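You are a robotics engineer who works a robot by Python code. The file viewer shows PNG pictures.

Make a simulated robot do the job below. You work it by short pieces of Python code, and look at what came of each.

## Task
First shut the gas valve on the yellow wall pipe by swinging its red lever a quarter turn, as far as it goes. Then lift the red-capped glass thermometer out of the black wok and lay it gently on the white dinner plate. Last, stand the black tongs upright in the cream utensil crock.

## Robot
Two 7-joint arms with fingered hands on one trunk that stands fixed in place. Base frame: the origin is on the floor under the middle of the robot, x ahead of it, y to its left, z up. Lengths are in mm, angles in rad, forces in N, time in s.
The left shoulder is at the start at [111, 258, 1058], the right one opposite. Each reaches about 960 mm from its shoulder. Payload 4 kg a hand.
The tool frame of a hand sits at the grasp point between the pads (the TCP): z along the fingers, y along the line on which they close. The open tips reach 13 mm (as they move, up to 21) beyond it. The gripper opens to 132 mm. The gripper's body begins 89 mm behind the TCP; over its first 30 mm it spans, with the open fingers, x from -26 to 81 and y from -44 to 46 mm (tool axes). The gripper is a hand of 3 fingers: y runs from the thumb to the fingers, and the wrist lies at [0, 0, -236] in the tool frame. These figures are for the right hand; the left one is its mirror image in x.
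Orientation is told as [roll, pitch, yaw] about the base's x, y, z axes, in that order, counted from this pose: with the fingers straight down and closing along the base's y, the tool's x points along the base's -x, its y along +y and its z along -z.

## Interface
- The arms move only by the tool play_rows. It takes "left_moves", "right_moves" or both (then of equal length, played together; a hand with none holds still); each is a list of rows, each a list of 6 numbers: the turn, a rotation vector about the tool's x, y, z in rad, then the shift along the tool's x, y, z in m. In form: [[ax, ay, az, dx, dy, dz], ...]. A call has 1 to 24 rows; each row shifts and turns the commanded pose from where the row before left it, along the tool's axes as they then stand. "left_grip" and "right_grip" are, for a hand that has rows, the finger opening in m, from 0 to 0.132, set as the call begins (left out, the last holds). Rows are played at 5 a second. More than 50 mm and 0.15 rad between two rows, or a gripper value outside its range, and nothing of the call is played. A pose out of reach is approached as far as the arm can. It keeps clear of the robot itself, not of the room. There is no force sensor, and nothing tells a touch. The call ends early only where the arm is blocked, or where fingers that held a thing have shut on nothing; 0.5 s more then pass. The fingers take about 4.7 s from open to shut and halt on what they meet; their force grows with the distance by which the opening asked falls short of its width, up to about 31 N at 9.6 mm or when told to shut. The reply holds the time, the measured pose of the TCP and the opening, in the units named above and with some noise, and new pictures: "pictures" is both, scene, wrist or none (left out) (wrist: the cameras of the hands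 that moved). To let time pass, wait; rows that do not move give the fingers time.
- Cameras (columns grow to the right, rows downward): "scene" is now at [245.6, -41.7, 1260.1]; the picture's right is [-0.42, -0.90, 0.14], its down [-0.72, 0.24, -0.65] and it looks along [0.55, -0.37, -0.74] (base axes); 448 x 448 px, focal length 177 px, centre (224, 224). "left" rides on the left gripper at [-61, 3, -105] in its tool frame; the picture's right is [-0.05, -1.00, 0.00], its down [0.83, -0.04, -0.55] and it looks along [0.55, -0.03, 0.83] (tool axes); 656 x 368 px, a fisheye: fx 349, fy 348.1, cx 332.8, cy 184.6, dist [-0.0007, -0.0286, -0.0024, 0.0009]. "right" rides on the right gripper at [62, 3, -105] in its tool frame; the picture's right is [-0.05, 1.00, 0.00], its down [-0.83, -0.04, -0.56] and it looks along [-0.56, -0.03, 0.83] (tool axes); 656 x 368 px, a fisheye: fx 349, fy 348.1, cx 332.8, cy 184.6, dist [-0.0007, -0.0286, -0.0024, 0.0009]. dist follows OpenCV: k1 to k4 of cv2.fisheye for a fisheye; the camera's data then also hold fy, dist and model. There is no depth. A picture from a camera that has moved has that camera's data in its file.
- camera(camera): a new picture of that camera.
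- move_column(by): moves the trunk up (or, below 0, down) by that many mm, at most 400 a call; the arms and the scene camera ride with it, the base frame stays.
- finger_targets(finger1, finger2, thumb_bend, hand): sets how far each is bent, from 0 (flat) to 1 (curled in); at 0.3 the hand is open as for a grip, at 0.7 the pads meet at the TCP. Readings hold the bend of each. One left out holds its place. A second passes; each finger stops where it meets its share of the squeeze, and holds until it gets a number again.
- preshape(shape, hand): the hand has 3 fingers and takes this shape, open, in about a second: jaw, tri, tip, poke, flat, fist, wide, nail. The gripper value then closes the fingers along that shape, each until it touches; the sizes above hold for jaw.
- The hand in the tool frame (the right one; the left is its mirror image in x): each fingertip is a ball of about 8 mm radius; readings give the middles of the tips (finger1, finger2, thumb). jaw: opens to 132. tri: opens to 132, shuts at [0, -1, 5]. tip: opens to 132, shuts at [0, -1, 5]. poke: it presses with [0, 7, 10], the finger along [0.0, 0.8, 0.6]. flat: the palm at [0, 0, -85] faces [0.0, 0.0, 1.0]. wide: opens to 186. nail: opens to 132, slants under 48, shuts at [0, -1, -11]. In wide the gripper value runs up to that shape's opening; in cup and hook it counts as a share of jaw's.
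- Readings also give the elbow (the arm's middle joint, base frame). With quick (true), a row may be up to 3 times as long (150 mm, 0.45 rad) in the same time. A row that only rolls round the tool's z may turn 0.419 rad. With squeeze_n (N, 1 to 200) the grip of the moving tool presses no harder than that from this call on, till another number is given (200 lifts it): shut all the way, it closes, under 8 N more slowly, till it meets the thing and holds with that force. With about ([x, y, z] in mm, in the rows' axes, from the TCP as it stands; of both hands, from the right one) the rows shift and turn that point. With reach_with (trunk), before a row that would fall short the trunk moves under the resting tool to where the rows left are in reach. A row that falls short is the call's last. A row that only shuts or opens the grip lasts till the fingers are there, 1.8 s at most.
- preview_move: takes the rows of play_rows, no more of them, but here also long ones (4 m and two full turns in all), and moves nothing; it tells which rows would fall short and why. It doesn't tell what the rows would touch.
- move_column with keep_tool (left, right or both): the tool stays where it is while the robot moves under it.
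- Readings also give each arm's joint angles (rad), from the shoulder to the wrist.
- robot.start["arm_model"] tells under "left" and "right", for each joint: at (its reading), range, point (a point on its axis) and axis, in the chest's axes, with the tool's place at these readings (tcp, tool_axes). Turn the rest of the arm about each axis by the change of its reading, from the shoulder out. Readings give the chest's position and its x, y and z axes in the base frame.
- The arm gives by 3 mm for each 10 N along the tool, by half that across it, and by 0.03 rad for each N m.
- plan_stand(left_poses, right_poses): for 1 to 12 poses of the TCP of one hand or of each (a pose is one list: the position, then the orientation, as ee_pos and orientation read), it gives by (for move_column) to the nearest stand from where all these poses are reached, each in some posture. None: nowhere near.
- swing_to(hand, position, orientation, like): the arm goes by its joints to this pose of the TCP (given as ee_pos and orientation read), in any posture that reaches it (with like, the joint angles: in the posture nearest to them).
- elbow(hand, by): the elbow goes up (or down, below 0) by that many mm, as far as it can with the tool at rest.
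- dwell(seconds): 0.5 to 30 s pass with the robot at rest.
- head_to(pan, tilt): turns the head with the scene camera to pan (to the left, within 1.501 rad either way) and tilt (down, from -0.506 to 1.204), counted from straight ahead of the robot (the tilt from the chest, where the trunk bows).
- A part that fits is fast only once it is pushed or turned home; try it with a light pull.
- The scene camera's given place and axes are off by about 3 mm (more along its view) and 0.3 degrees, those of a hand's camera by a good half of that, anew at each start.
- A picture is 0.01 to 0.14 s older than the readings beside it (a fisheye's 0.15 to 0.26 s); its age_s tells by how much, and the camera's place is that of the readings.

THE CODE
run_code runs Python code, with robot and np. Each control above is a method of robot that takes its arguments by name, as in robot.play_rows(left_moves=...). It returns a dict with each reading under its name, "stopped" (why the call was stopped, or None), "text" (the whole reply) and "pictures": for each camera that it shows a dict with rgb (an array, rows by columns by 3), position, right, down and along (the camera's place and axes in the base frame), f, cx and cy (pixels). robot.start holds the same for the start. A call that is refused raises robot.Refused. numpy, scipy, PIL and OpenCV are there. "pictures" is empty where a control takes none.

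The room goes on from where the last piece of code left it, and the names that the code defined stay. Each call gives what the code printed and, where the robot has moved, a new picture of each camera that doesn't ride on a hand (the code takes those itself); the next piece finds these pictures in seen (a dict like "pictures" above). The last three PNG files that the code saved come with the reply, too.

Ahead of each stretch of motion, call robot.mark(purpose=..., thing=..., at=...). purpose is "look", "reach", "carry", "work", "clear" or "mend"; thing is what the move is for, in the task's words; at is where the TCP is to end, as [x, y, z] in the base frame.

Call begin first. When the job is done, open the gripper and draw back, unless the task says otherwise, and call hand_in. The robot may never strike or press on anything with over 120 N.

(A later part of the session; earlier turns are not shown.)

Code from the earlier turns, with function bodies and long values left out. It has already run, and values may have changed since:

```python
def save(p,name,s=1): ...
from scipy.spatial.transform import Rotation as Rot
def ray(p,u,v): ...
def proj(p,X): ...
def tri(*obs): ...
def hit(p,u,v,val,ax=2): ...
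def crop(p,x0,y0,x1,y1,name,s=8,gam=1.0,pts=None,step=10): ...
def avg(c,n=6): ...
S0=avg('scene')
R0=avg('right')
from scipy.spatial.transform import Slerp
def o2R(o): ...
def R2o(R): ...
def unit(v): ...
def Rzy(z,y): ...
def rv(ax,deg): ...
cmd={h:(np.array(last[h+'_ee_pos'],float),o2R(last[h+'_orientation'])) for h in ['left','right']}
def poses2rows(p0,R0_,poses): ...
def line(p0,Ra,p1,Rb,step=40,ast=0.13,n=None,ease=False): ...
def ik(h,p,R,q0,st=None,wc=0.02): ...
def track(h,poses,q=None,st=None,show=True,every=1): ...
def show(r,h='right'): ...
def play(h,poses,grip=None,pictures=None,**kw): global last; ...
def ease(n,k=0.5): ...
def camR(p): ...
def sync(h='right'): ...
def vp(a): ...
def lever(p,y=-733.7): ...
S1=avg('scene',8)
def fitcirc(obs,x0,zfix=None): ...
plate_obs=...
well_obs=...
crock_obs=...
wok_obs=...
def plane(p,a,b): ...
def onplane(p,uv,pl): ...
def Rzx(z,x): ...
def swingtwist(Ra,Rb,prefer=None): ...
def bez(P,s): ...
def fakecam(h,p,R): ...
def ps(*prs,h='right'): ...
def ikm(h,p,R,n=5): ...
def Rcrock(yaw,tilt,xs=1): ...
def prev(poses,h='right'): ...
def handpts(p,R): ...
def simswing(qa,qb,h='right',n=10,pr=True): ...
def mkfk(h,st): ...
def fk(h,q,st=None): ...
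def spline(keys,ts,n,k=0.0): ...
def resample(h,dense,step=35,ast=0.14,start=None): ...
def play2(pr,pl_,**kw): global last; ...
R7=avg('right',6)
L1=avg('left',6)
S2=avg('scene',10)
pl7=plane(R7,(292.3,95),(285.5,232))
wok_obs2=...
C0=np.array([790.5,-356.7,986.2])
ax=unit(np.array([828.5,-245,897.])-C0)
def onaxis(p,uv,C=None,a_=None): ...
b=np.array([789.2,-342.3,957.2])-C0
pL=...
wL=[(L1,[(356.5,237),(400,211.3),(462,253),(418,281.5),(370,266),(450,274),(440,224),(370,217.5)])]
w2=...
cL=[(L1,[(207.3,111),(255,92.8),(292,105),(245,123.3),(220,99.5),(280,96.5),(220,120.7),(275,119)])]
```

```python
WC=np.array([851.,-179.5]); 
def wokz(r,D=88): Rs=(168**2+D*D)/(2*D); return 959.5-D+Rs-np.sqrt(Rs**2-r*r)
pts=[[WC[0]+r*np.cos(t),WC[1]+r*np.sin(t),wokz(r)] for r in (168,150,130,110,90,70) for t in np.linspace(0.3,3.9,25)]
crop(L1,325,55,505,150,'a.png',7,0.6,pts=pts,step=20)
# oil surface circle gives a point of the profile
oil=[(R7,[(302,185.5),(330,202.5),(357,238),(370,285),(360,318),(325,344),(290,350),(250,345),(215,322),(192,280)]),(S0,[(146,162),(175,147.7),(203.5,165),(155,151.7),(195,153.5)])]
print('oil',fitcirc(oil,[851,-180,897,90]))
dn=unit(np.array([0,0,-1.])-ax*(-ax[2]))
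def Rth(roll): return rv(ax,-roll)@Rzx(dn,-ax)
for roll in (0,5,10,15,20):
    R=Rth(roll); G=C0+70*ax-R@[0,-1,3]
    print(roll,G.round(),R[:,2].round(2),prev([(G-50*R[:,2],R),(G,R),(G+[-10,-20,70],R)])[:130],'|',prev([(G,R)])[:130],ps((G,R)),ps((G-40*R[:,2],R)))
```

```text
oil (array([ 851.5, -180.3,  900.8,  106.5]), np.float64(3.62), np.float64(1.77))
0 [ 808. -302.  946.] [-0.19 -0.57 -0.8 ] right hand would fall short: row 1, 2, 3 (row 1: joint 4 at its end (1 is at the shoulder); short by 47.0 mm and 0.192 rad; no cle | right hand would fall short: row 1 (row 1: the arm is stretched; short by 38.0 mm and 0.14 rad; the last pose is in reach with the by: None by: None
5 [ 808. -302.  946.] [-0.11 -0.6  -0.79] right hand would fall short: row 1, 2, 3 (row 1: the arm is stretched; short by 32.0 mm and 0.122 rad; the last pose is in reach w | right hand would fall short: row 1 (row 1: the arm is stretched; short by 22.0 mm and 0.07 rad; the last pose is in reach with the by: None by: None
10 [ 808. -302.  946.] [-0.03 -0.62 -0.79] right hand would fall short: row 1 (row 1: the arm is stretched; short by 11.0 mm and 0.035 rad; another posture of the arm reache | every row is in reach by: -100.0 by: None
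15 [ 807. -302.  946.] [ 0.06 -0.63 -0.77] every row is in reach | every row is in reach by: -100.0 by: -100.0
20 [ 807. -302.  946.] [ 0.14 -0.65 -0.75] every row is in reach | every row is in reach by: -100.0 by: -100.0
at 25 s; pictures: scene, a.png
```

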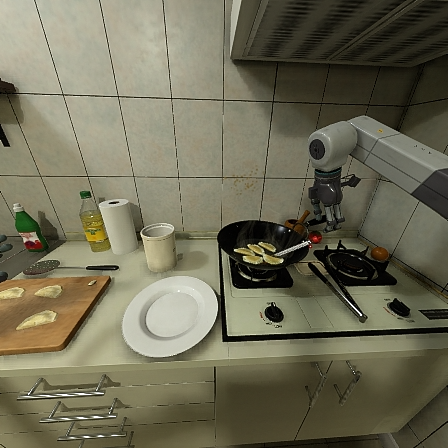

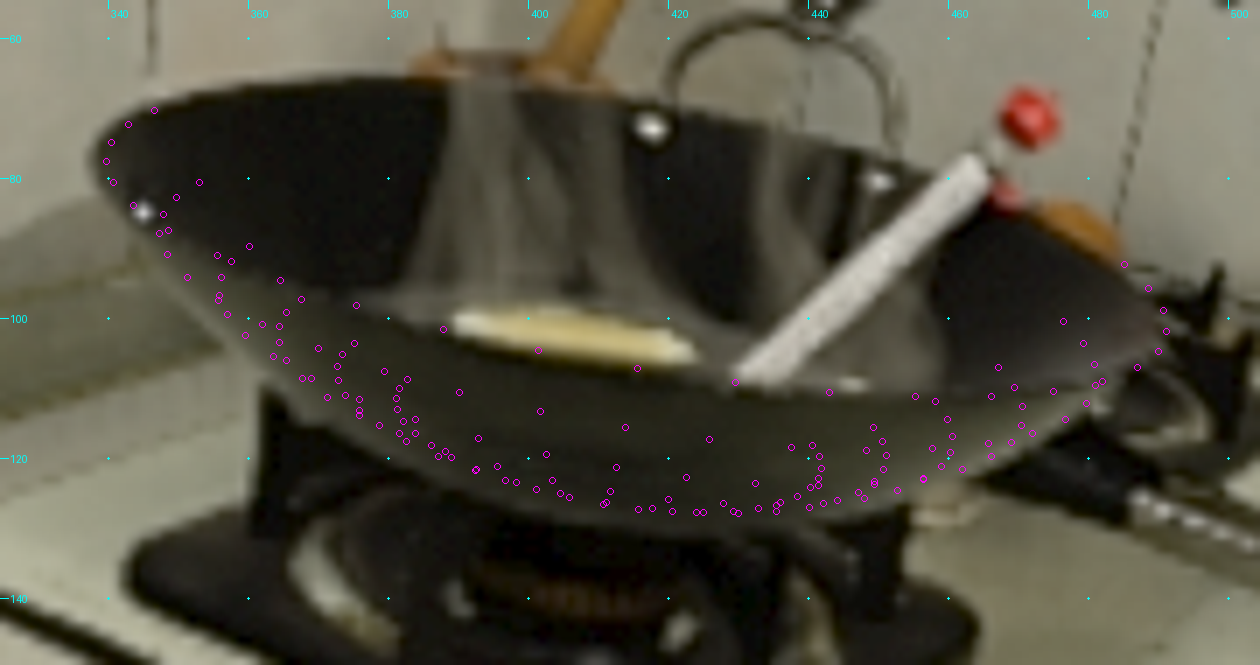

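```python
def fingerballs(w):
    t=w/2+8; out=[]
    for x,sg in ((12,1),(-12,1),(0,-1)):
        A=np.array([x,sg*t,5]);B=np.array([x,sg*(t+15),-10]);Cc=np.array([x,sg*(44+0.2*w),-40])
        for s in np.linspace(0,1,4): out+= [(A+(B-A)*s,8+3*s),(B+(Cc-B)*s,11)]
    return out
Rs=(168**2+88**2)/176; Wc=np.array([*WC,959.5-88+Rs])
def wokdist(X):
    v=X-Wc; n=v/np.linalg.norm(v)
    if (Wc+Rs*n)[2]<959.5: return Rs-np.linalg.norm(v)
    return np.hypot(np.linalg.norm(X[:2]-WC)-168,X[2]-959.5)
print([(s,round(wokdist(C0+s*ax)-8.5,1)) for s in (25,30,35,50,70,90,120,150,165,180)])
for roll in (10,13,15,20):
    R=Rth(roll)
    print(roll,[(s,w,round(min(wokdist(C0+s*ax-R@[0,-1,3.5]+R@b)-r_ for b,r_ in fingerballs(w)),1)) for s in (65,75,85) for w in (17,32)])
R=Rth(14); G=C0+78*ax-R@[0,-1,3.5]
pre=G-35*R[:,2]+[-4,-6,0]
path=resample('right',[(bez([cmd['right'][0],pre+[-15,0,35],pre],s),Slerp([0,1],Rot.from_matrix([cmd['right'][1],R]))(s).as_matrix()) for s in np.linspace(0.02,1,50)],step=22,ast=0.1)
print(len(path),pre); track('right',path+line(pre,R,G,R,n=3),every=2); print(prev(path+line(pre,R,G,R,n=3)))
```

```text
[(25, np.float64(3.1)), (30, np.float64(1.3)), (35, np.float64(1.8)), (50, np.float64(5.9)), (70, np.float64(9.7)), (90, np.float64(11.3)), (120, np.float64(9.8)), (150, np.float64(3.5)), (165, np.float64(-1.3)), (180, np.float64(-7.1))]
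10 [(65, 17, np.float64(2.0)), (65, 32, np.float64(-0.1)), (75, 17, np.float64(3.9)), (75, 32, np.float64(1.8)), (85, 17, np.float64(5.3)), (85, 32, np.float64(3.2))]
13 [(65, 17, np.float64(1.1)), (65, 32, np.float64(-1.3)), (75, 17, np.float64(3.1)), (75, 32, np.float64(0.6)), (85, 17, np.float64(4.5)), (85, 32, np.float64(2.0))]
15 [(65, 17, np.float64(0.6)), (65, 32, np.float64(-2.0)), (75, 17, np.float64(2.5)), (75, 32, np.float64(-0.2)), (85, 17, np.float64(3.9)), (85, 32, np.float64(1.2))]
20 [(65, 17, np.float64(-0.7)), (65, 32, np.float64(-3.9)), (75, 17, np.float64(1.2)), (75, 32, np.float64(-2.1)), (85, 17, np.float64(2.6)), (85, 32, np.float64(-0.7))]
8 [ 804.01157311 -279.29333551  968.76660889]
0 [ 750. -334. 1067.] [ 2.23  0.6  -1.47  0.98 -1.9   1.89  0.25] 0.0 elb [ 393. -424. 1161.]
2 [ 767. -312. 1039.] [ 2.23  0.5  -1.58  0.9  -1.89  1.86  0.33] 0.0 elb [ 408. -392. 1164.]
4 [ 784. -293. 1009.] [ 2.21  0.36 -1.69  0.77 -1.9   1.84  0.4 ] 0.0 elb [ 426. -349. 1160.]
6 [ 800. -280.  977.] [ 2.15  0.17 -1.79  0.53 -1.94  1.83  0.43] 0.0 elb [ 442. -285. 1142.]
8 [ 806. -285.  960.] [ 2.12  0.11 -1.83  0.43 -1.95  1.81  0.42] 0.0 elb [ 446. -267. 1130.]
10 [ 809. -295.  942.] [ 2.1   0.13 -1.86  0.43 -1.93  1.78  0.43] 0.0 elb [ 447. -272. 1123.]
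every row is in reach
at 25 s; pictures: scene
```

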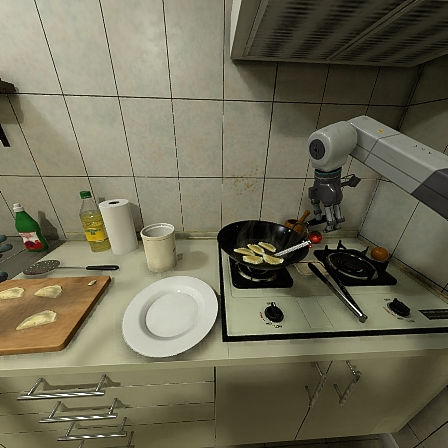

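```python
Rt=Rzx([0,0,-1],[-1,-0.08,0])
for xs in (1,-1):
  for yaw,tilt in ((20,0),(30,0),(45,0),(35,15)):
    R=Rcrock(yaw,tilt,xs)
    f2,ang,tw=swingtwist(Rt,R,-1)
    seq=[([650,-428,900],Rt)]+[(bez([[650,-428,900],[650,-400,1200],[891,218,1200]],s),f2(s)) for s in (.25,.5,.75,1)]+[([891,218,z],R) for z in (1150,1100,1060,1020)]
    print(xs,yaw,tilt,round(tw),prev(seq))
for roll in (0,5,8):
    R=Rth(roll); G=C0+80*ax-R@[0,-1,4]; print(roll,prev([(G,R)]),'\n   ',prev([(G-25*R[:,2],R)]))
```

```text
1 20 0 -195 every row is in reach
1 30 0 -205 right hand would fall short: row 9 (row 9: the arm would meet the robot's body; short by 23.0 mm and 0.0 rad; another posture of the arm reaches the last pose; with reach_with the robot looks for a place from which the rows are in reach)
1 45 0 -220 every row is in reach
1 35 15 -210 right hand would fall short: row 5 (row 5: the arm is stretched; short by 7.0 mm and 0.017 rad; another posture of the arm reaches the last pose; with reach_with the robot looks for a place from which the rows are in reach)
-1 20 0 -15 right hand would fall short: row 9 (row 9: joint 5, 7 at its end (1 is at the shoulder); short by 44.0 mm and 0.017 rad; another posture of the arm reaches the last pose; with reach_with the robot looks for a place from which the rows are in reach)
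-1 30 0 -25 right hand would fall short: row 9 (row 9: joint 5, 7 at its end (1 is at the shoulder); short by 23.0 mm and 0.017 rad; another posture of the arm reaches the last pose; with reach_with the robot looks for a place from which the rows are in reach)
-1 45 0 -40 every row is in reach
-1 35 15 -30 right hand would fall short: row 5 (row 5: the arm is stretched; short by 13.0 mm and 0.017 rad; another posture of the arm reaches the last pose; with reach_with the robot looks for a place from which the rows are in reach)
0 right hand would fall short: row 1 (row 1: joint 4 at its end (1 is at the shoulder); short by 43.0 mm and 0.157 rad; the last pose is in reach with the trunk moved by -100.0 mm; with reach_with the robot looks for a place from which the rows are in reach) 
    right hand would fall short: row 1 (row 1: joint 4 at its end (1 is at the shoulder); short by 48.0 mm and 0.175 rad; no clear posture reaches the last pose from here; it does with the tool turned by [-0.14, -0.401, 0.314] rad about the base axes; with reach_with the robot looks for a place from which the rows are in reach)
5 right hand would fall short: row 1 (row 1: the arm is stretched; short by 25.0 mm and 0.087 rad; the last pose is in reach with the trunk moved by -50.0 mm; with reach_with the robot looks for a place from which the rows are in reach) 
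    right hand would fall short: row 1 (row 1: joint 4 at its end (1 is at the shoulder); short by 31.0 mm and 0.105 rad; the last pose is in reach with the trunk moved by -100.0 mm; with reach_with the robot looks for a place from which the rows are in reach)
8 right hand would fall short: row 1 (row 1: joint 4 at its end (1 is at the shoulder); short by 12.0 mm and 0.035 rad; another posture of the arm reaches the last pose; with reach_with the robot looks for a place from which the rows are in reach) 
    right hand would fall short: row 1 (row 1: joint 4 at its end (1 is at the shoulder); short by 18.0 mm and 0.07 rad; the last pose is in reach with the trunk moved by -50.0 mm; with reach_with the robot looks for a place from which the rows are in reach)
at 25 s; pictures: scene
```

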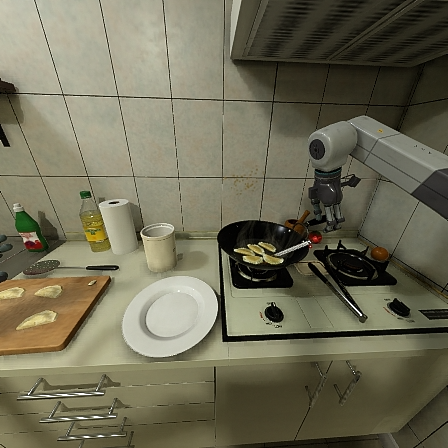

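```python
R=Rth(15); G=C0+80*ax-R@[0,-1,4]
pre=G-38*R[:,2]+[0,-6,4]
path=resample('right',[(bez([cmd['right'][0],pre+[-15,0,35],pre],s),Slerp([0,1],Rot.from_matrix([cmd['right'][1],R]))(s).as_matrix()) for s in np.linspace(0.02,1,50)],step=22,ast=0.1)
print(prev(path))
robot.mark(purpose='reach',thing='red-capped glass thermometer',at=G.tolist())
r=play('right',path,grip=30)
r=robot.move_column(by=-95,keep_tool='both'); last=r; show(r); show(r,'left'); print(r['chest axes'],r['trunk travel left (down, up)'])
FK={h:mkfk(h,last) for h in ('left','right')}
R8=avg('right',6); save(R8,'a.png',2)
crop(R8,220,20,440,340,'b.png',4,0.6,pts=[C0+s*ax for s in range(0,181,20)],step=20)
```

```text
every row is in reach
t 28.2 stopped None pos [809.5, -278.4, 973.6] cmd [ 807.7 -275.5  974.1] w 29.5 rot err deg(base) [-0.06  0.3  -0.42]
  q [2.098, 0.122, -1.604, 0.45, -2.176, 1.874, 0.4] elb [444.0, -270.0, 1129.3] tips [[12.0, 23.2, 5.7], [-11.9, 23.0, 4.9], [0.3, -23.9, 4.1]] chest [78.9, 2.3, 1068.5]
   clock: 28.2
t 30.3 stopped None pos [806.5, -278.3, 975.4] cmd [ 807.7 -275.5  974.1] w 29.5 rot err deg(base) [-0.3  -0.05 -0.4 ]
  q [2.576, 0.23, -1.833, 0.686, -1.881, 2.019, 0.426] elb [468.4, -307.6, 1084.5] tips [[12.0, 23.2, 5.7], [-11.9, 23.0, 4.9], [0.3, -23.9, 4.1]] chest [137.5, 0.5, 947.2]
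t 30.3 stopped None pos [557.8, 402.2, 1090.2] cmd [ 560.  400. 1090.] w 131.9 rot err deg(base) [-0.02 -0.26  0.1 ]
  q [2.524, 1.981, -1.613, 2.035, -0.354, 0.817, -2.613] elb [69.3, 581.9, 878.9] tips [[-12.7, 74.5, 5.3], [12.6, 73.4, 4.5], [0.3, -74.7, 4.1]] chest [137.5, 0.5, 947.2]
[[0.8729, -0.0008, -0.4879], [0.0, 1.0, -0.0016], [0.4879, 0.0014, 0.8729]] [-16.0, 446.0]
at 30 s; pictures: scene, a.png, b.png
```

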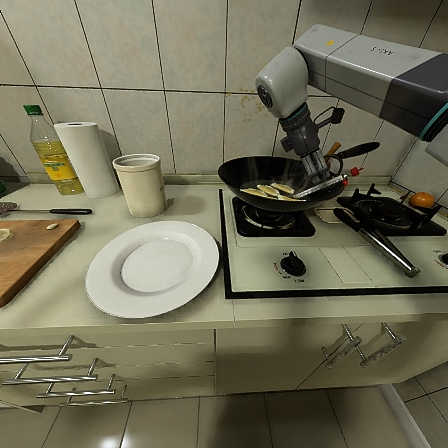

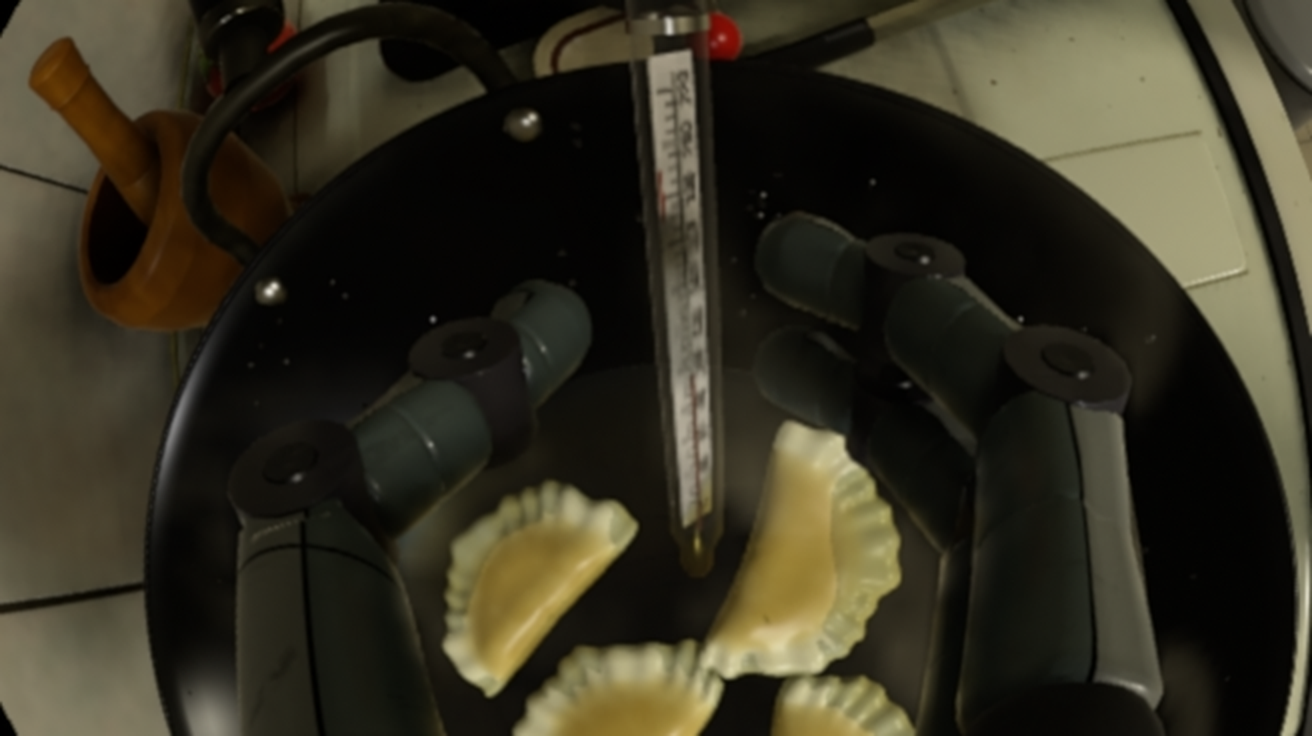

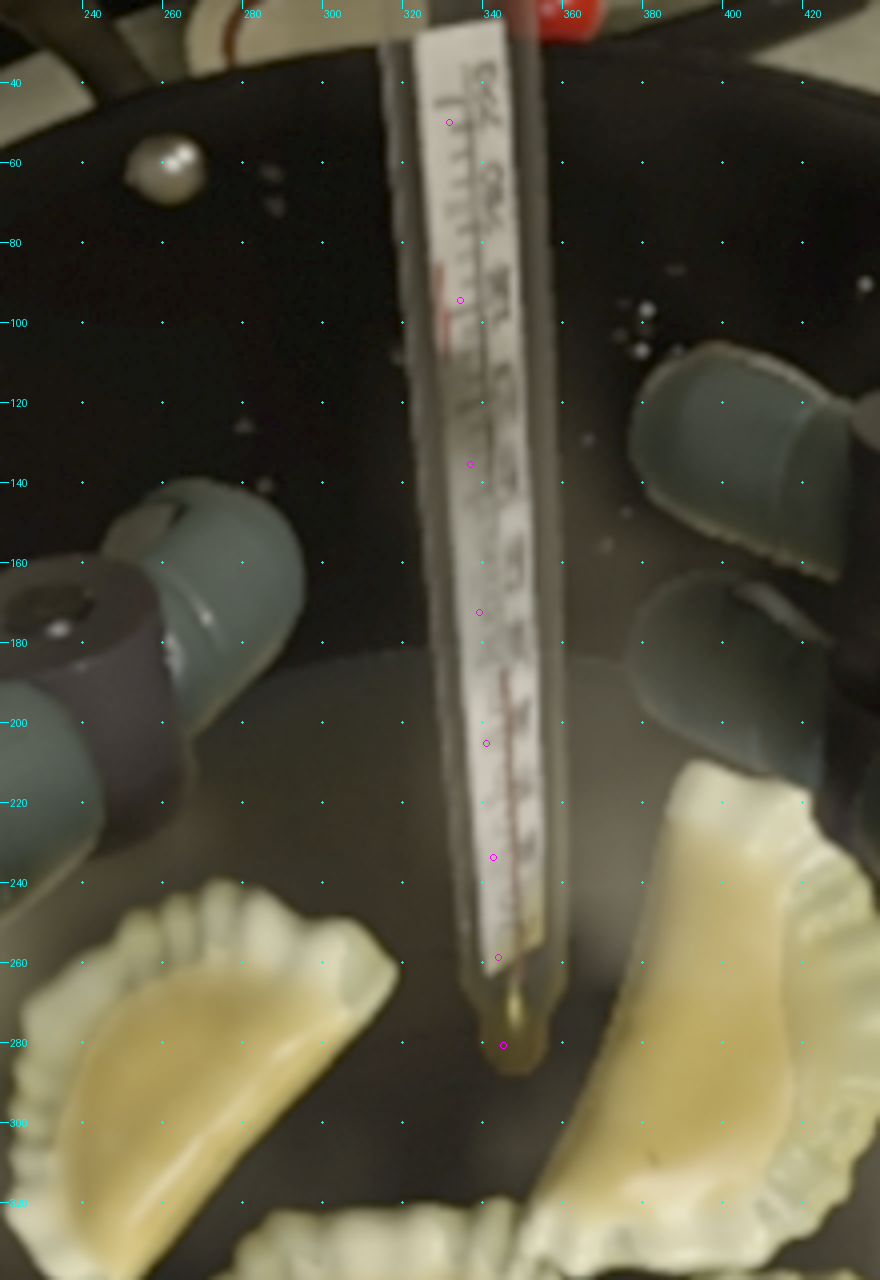

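```python
print('bulb',tri((R7,285.3,233),(R8,348,280)),'ball',tri((R7,307,121.5),(R8,355.5,18)))
pa=plane(R8,(314.5,40),(334,250)); pb=plane(R8,(354.5,40),(361.5,250))
n1,n2=pa[1],pb[1]; d=unit(np.cross(n1,n2)); d*=np.sign(d@ax); half=np.arccos(n1@n2)/2
v=C0-R8['position']; dist=np.linalg.norm(v-(v@ax)*ax); print('dir',d,'r from model dist',dist*np.sin(half),dist)
pl8=plane(R8,(334.5,40),(347.8,250))
print([onplane(R0,uv,pl8) for uv in [(419.8,340.5),(430,332.2),(448,318),(466,303.5)]])
S3=avg('scene',8); L2=avg('left',6)
crop(S3,285,150,375,215,'a.png',12,0.65,pts=[C0+s*ax for s in range(0,181,20)])
save(L2,'b.png',2)
def tcpcam(p,h='right'):
    c=fakecam(h,np.zeros(3),np.eye(3)); Rr=Rot.from_matrix(camR(p)@camR(c).T).as_matrix(); return p['position']-Rr@c['position'],Rr
print(tcpcam(R7)[0],tcpcam(R8)[0],cmd['right'][0])
for roll in (5,8,11):
    R=Rth(roll); G=C0+80*ax-R@[0,-1,4]; print(roll,prev(line(*cmd['right'],G,R,n=4))); track('right',line(*cmd['right'],G,R,n=4))
```

```text
bulb (array([ 833.9, -222.3,  884.6]), [0.6, 0.6]) ball (array([ 788.5, -342.1,  957.3]), [0.8, 0.8])
dir [ 0.25113777  0.73016798 -0.63544043] r from model dist 8.257186919043445 145.4470485524682
[array([ 789.2, -357.5,  986.9]), array([ 796.4, -336.3,  968.6]), array([ 810.1, -294.9,  935.1]), array([ 825.8, -247.1,  897. ])]
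[ 746.26850779 -338.86346726 1073.67314711] [ 808.15812324 -276.82434856  973.62822685] [ 807.67674014 -275.45862312  974.10957555]
5 every row is in reach
0 [ 808. -280.  966.] [ 2.56  0.19 -1.89  0.6  -1.82  2.01  0.39] 0.0 elb [ 474. -291. 1079.]
1 [ 809. -285.  958.] [ 2.55  0.16 -1.95  0.53 -1.77  2.01  0.37] 0.0 elb [ 477. -282. 1074.]
2 [ 810. -289.  949.] [ 2.53  0.13 -2.03  0.44 -1.7   2.01  0.33] 0.0 elb [ 480. -271. 1068.]
3 [ 811. -294.  941.] [ 2.51  0.08 -2.13  0.35 -1.6   2.01  0.29] 0.0 elb [ 484. -257. 1059.]
8 every row is in reach
0 [ 808. -280.  966.] [ 2.56  0.21 -1.88  0.63 -1.84  2.    0.4 ] 0.0 elb [ 473. -296. 1079.]
1 [ 809. -285.  958.] [ 2.55  0.19 -1.91  0.59 -1.8   2.    0.39] 0.0 elb [ 475. -292. 1076.]
2 [ 810. -289.  949.] [ 2.54  0.18 -1.95  0.55 -1.77  2.    0.38] 0.0 elb [ 478. -287. 1071.]
3 [ 810. -294.  941.] [ 2.52  0.16 -1.98  0.5  -1.75  2.    0.36] 0.0 elb [ 481. -282. 1066.]
11 every row is in reach
0 [ 808. -280.  966.] [ 2.56  0.22 -1.87  0.65 -1.84  2.    0.42] 0.0 elb [ 472. -300. 1080.]
1 [ 809. -285.  958.] [ 2.56  0.22 -1.91  0.64 -1.8   1.99  0.42] 0.0 elb [ 473. -300. 1078.]
2 [ 810. -289.  949.] [ 2.55  0.22 -1.94  0.63 -1.77  1.98  0.42] 0.0 elb [ 474. -300. 1076.]
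3 [ 810. -294.  941.] [ 2.55  0.22 -1.97  0.62 -1.75  1.97  0.41] 0.0 elb [ 475. -300. 1073.]
at 30 s; pictures: scene, a.png, b.png
```

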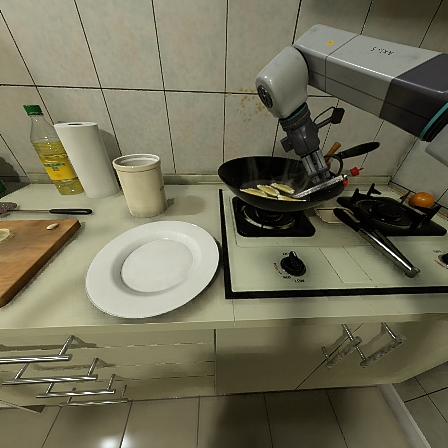

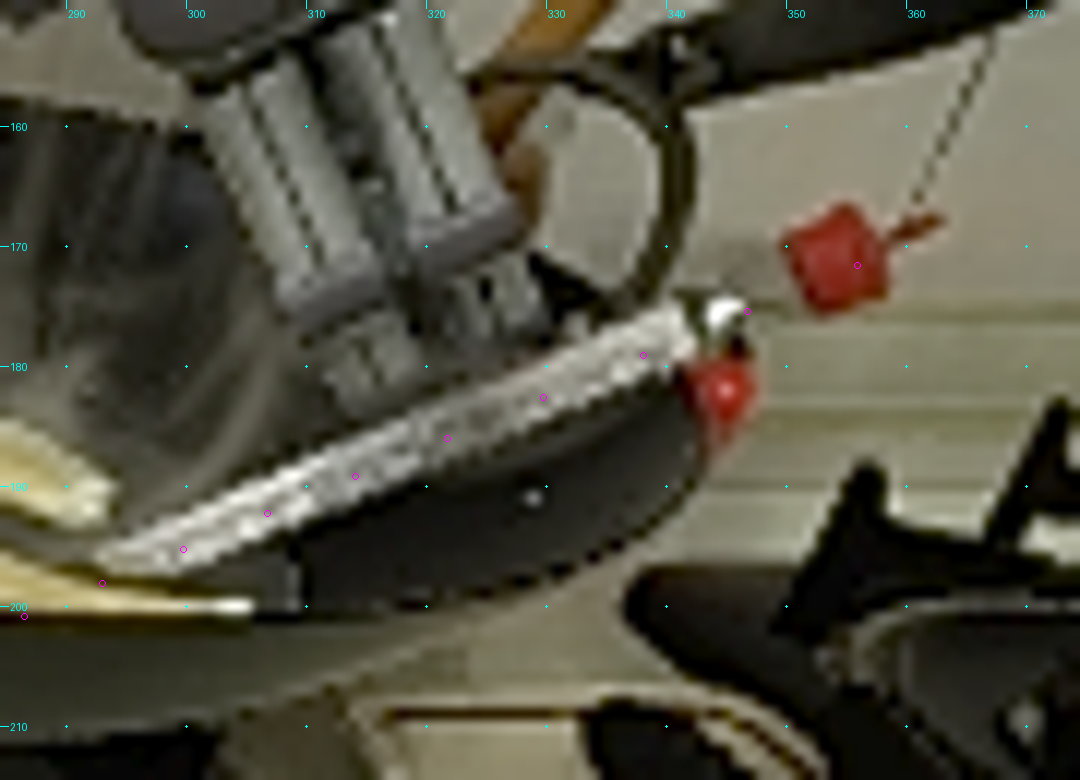

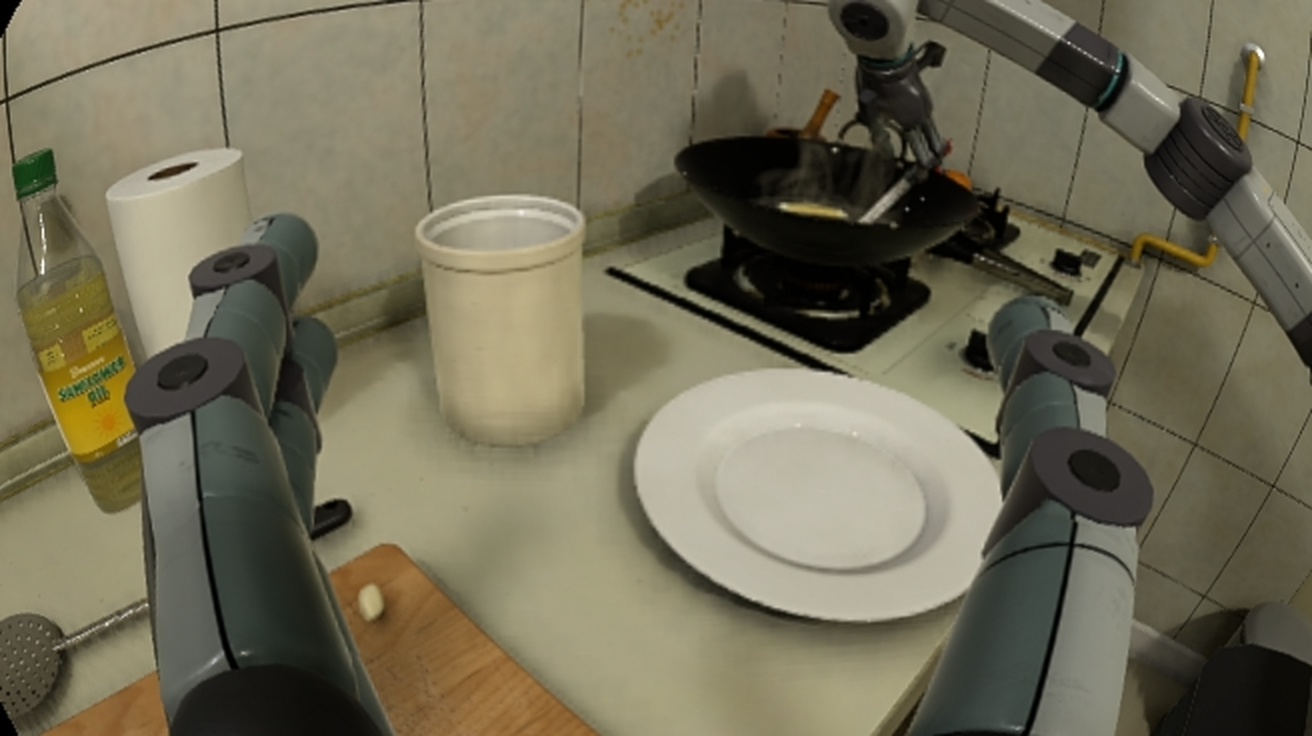

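```python
C0=np.array([789.4,-357.0,986.6]); ax=unit(np.array([833.8,-222,881.5])-C0); print(ax,[(round(float((C0+s*ax-pl8[0])@pl8[1]),2)) for s in (40,80,160)])
dn=unit(np.array([0,0,-1.])-ax*(-ax[2]))
cmd['right']=(tcpcam(R8)[0],cmd['right'][1])
RG=Rth(9); G=C0+80*ax-RG@[0,-0.8,3.8]
path=[(cmd['right'][0]+(G-cmd['right'][0])*s,Slerp([0,1],Rot.from_matrix([cmd['right'][1],RG]))(min(1,s*1.3)).as_matrix()) for s in (0.2,0.45,0.7,0.88,1)]
print([ (R.T@(C0+80*ax-p)).round(1) for p,R in path], prev(path))
r=play('right',path)
R9=avg('right',4); save(R9,'a.png',2); print(tcpcam(R9)[0])
```

```text
[ 0.251195    0.76376857 -0.59460798] [0.21, 0.35, 0.63]
[array([-5.4,  1.3, 31.9]), array([-3.6, -0. , 23.2]), array([-1.9, -0.8, 14.4]), array([-0.8, -0.8,  8. ]), array([ 0. , -0.8,  3.8])] every row is in reach
t 32.0 stopped None pos [810.3, -293.1, 940.3] cmd [ 808.9 -293.4  941.9] w 29.5 rot err deg(base) [-0.2  -0.03 -0.4 ]
  q [2.527, 0.215, -1.911, 0.597, -1.792, 2.011, 0.403] elb [477.6, -300.7, 1070.2] tips [[12.0, 23.2, 5.7], [-11.9, 23.0, 4.9], [0.3, -23.9, 4.1]] chest [136.2, 1.7, 950.5]
   clock: 32.0
[ 808.23632413 -293.24309729  940.8688005 ]
at 32 s; pictures: scene, a.png
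```

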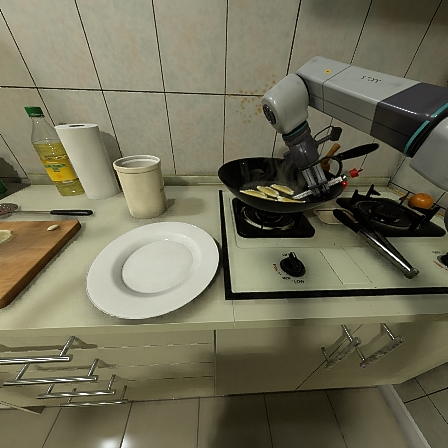

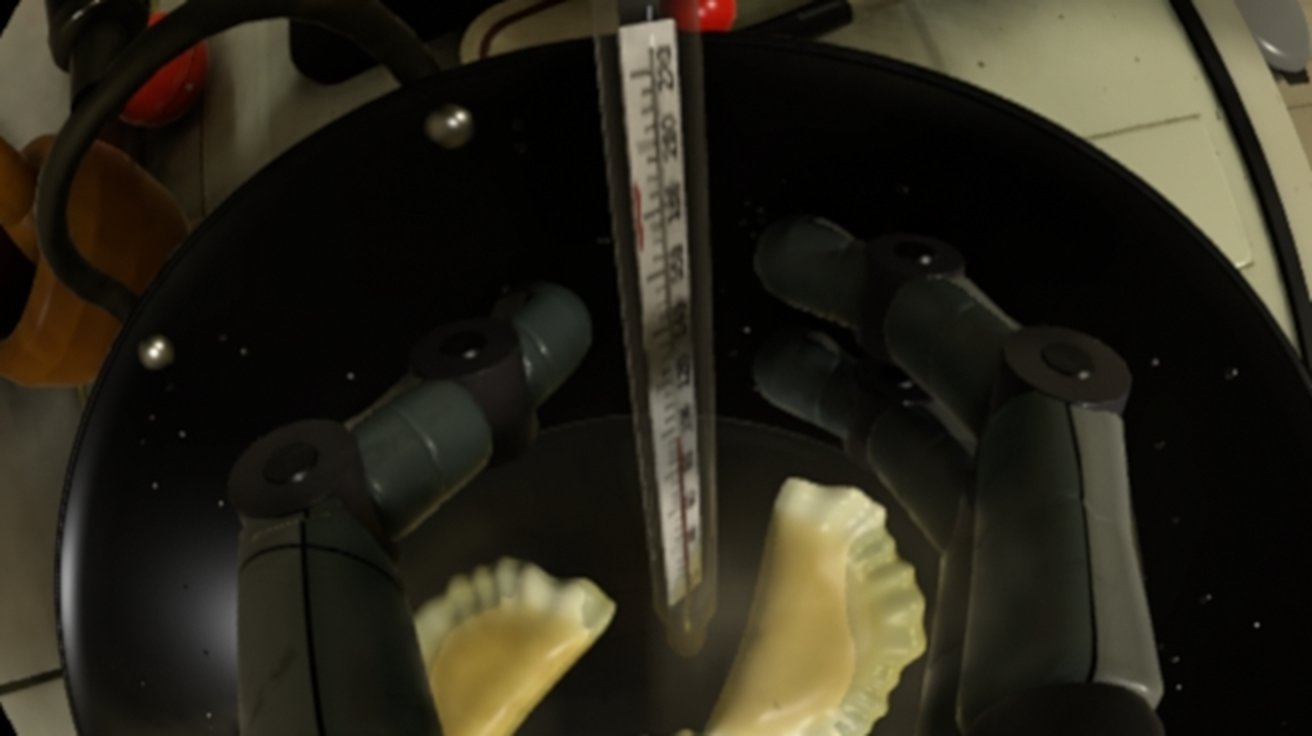

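```python
ah=unit([ax[0],ax[1],0]); lat=unit(np.cross(ah,[0,0,1]))
def Rtherm(tilt,roll,az=0):
    a_=rv([0,0,1],az)@(ah*np.cos(np.radians(tilt))+np.array([0,0,-1])*np.sin(np.radians(tilt)))
    d_=unit(np.array([0,0,-1.])+a_*a_[2]); return rv(a_,-roll)@Rzx(d_,-a_)
t0_=np.degrees(np.arcsin(-ax[2]))
G=cmd['right'][0]
lift=[(G+[-1,-2,4],Rtherm(t0_,10)),(G+[-3,-5,12],Rtherm(t0_-1,12)),(G+[-6,-9,25],Rtherm(t0_-4,15)),(G+[-10,-12,42],Rtherm(t0_-9,18)),(G+[-15,-12,60],Rtherm(t0_-15,21)),(G+[-20,-10,72],Rtherm(t0_-20,23))]
PC=np.array([649.5,125,0]); Gp=PC-10*ah+[0,0,843]
carry=resample('right',spline([lift[-1],([755,-230,1030],Rtherm(6,25)),([675,-20,1020],Rtherm(3,18)),(Gp+[0,-8,130],Rtherm(3,7)),(Gp+[0,0,70],Rtherm(3,0))],[0,.22,.6,.87,1],80),step=30,ast=0.1,start=lift[-1])
print(len(carry),prev(lift+carry[::-1][::2][::-1]))
if 'every' in prev(lift):
    r=play('right',[cmd['right']]*2,grip=0,squeeze_n=6)
    for i in range(3):
        if r['right_grip_width']>17.5: r=play('right',[cmd['right']]*3)
    R10=avg('right',3); save(R10,'a.png',2)
```

```text
18 every row is in reach
t 34.2 stopped None pos [810.6, -293.0, 940.1] cmd [ 808.9 -293.4  941.9] w 11.8 rot err deg(base) [-0.2  -0.03 -0.4 ]
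  q [2.525, 0.209, -1.911, 0.588, -1.794, 2.011, 0.4] elb [474.0, -297.8, 1073.1] tips [[12.2, 12.3, 5.2], [-12.1, 14.3, 4.8], [0.1, -15.2, 3.8]] chest [136.1, 1.5, 950.5]
   clock: 34.2
at 34 s; pictures: scene, a.png
```

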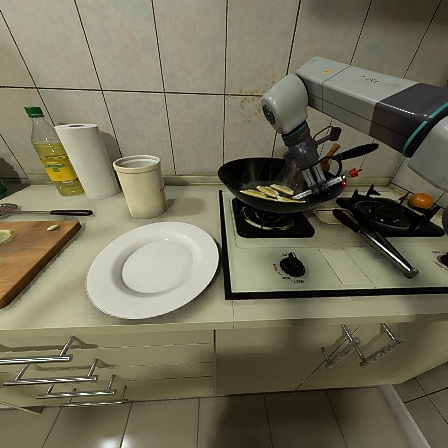

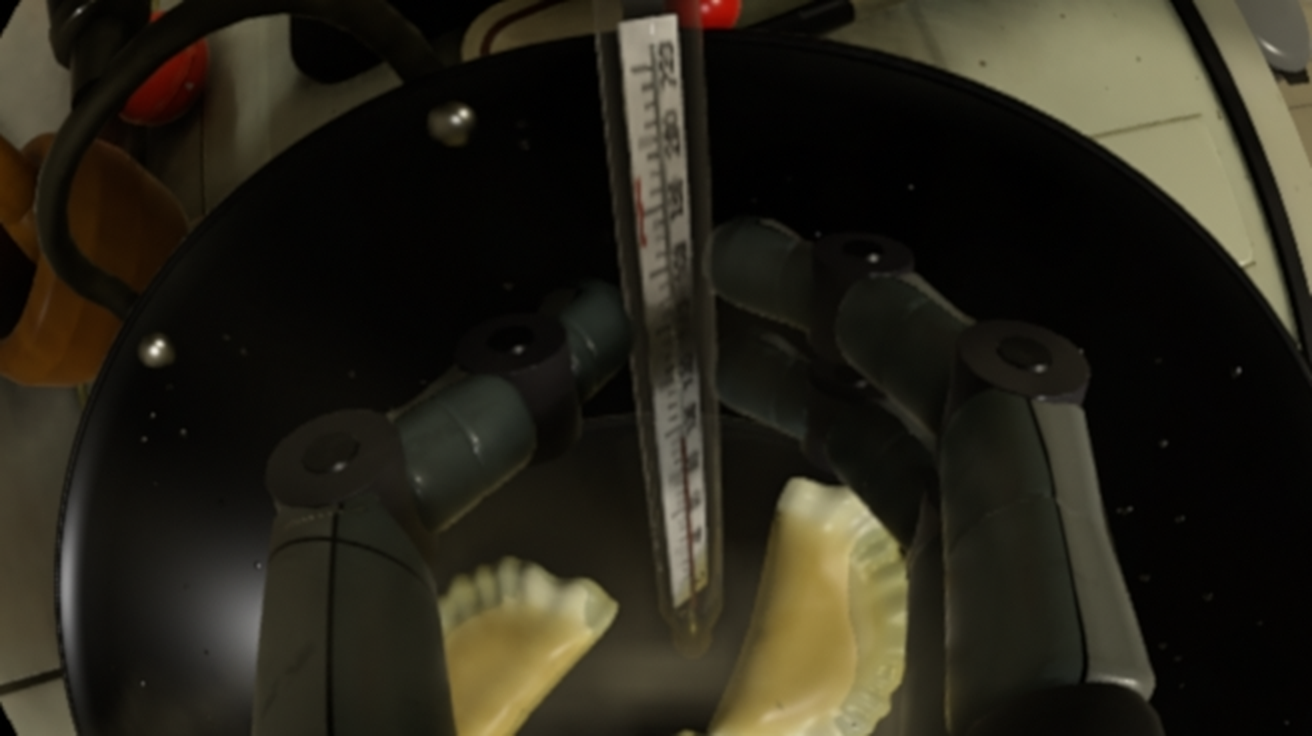

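```python
robot.mark(purpose='carry',thing='red-capped glass thermometer',at=Gp.tolist())
r=play('right',lift)
R11=avg('right',4); save(R11,'a.png',2)
S4=avg('scene',6); crop(S4,230,90,380,220,'b.png',7,0.7)
```

```text
t 36.0 stopped None pos [790.9, -300.8, 1014.2] cmd [ 788.9 -303.4 1013.9] w 12.2 rot err deg(base) [-0.26  0.17  0.03]
  q [2.683, 0.546, -1.745, 1.021, -1.702, 1.845, 0.597] elb [419.7, -407.8, 1102.3] tips [[12.2, 14.8, 4.5], [-12.1, 14.3, 4.8], [0.1, -15.2, 3.8]] chest [135.8, 1.2, 950.5]
   clock: 36.0
at 36 s; pictures: scene, a.png, b.png
```

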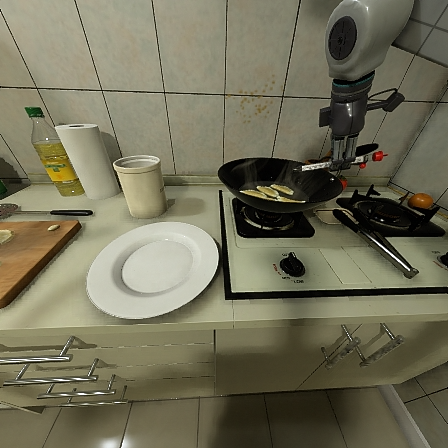

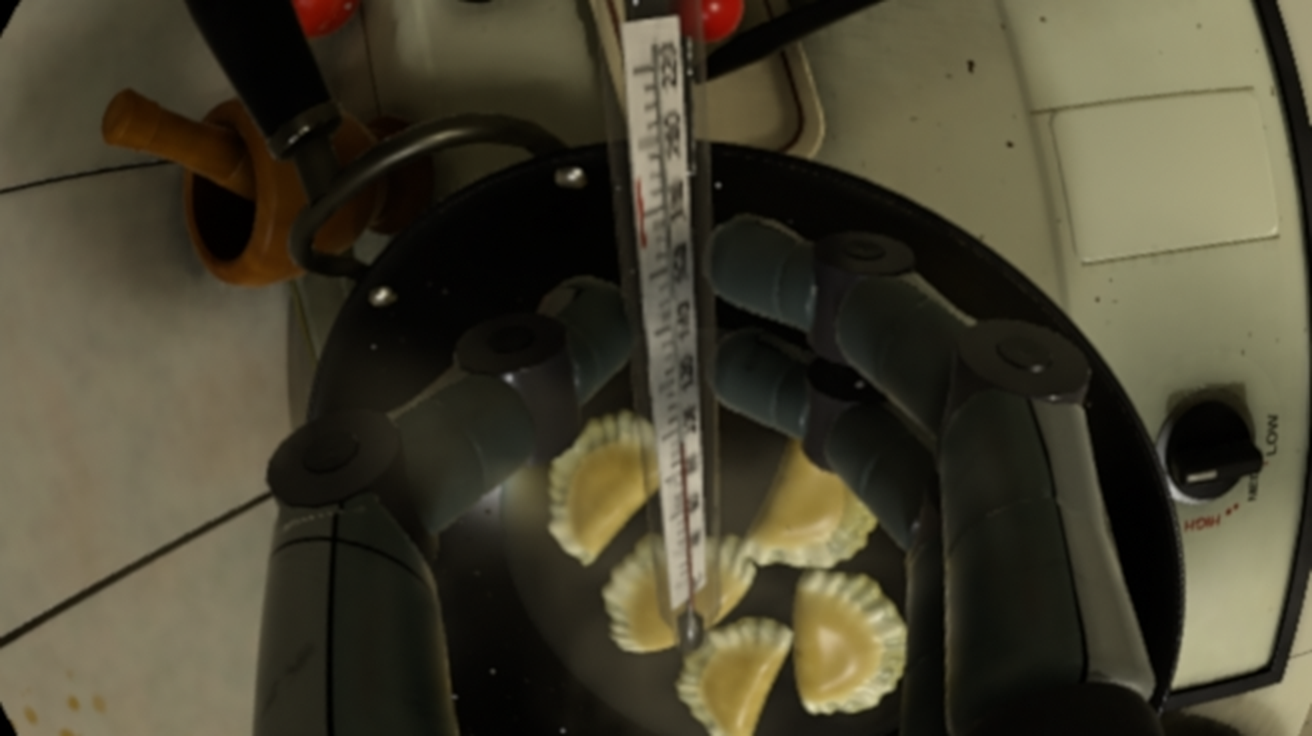

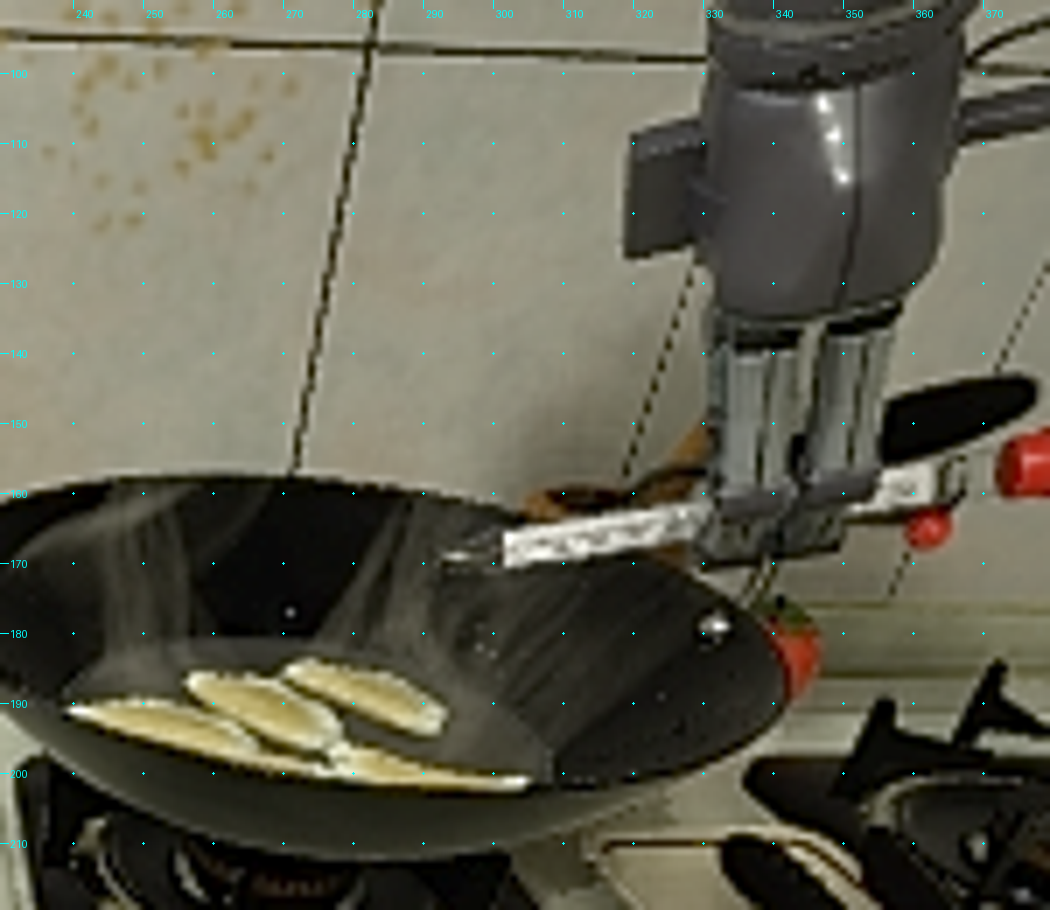

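```python
def thpts(p,R): return np.array([p+R@[80-s,-0.5,3.8] for s in (-20,0,28,80,165,180)])
print(min(np.hypot(max(0,np.linalg.norm(X[:2]-WC)-170),max(0,X[2]-960)) for p,R in carry for X in thpts(p,R)))
carry2=carry[:-1]+[(Gp+[0,0,60],Rtherm(3,0)),(Gp+[0,0,42],Rtherm(3,0)),(Gp+[0,0,32],Rtherm(3,0))]
print([round(p[2]) for p,R in carry2],prev(carry2))
r=play('right',carry2)
R12=avg('right',6); save(R12,'a.png',2); print(tcpcam(R12)[0])
S5=avg('scene',8); crop(S5,75,190,235,330,'b.png',7,0.9)
L3=avg('left',6); crop(L3,305,140,510,320,'c.png',6,1.0)
```

```text
30.833217905096262
[1018, 1025, 1029, 1031, 1032, 1031, 1030, 1028, 1025, 1022, 1019, 1015, 1010, 1001, 985, 959, 929, 903, 885, 875] every row is in reach
t 41.1 stopped None pos [648.4, 116.9, 872.8] cmd [646.4 115.5 875. ] w 11.6 rot err deg(base) [-0.22  0.01 -0.4 ]
  q [2.402, -0.07, -1.56, 0.927, -1.314, 1.805, 1.346] elb [485.4, -203.1, 1040.4] tips [[12.2, 14.8, 4.5], [-12.1, 14.3, 4.8], [0.1, -15.2, 3.8]] chest [139.1, 2.4, 948.1]
   clock: 41.1
[648.84847644 118.15519605 872.3071736 ]
at 41 s; pictures: scene, a.png, b.png, c.png
```

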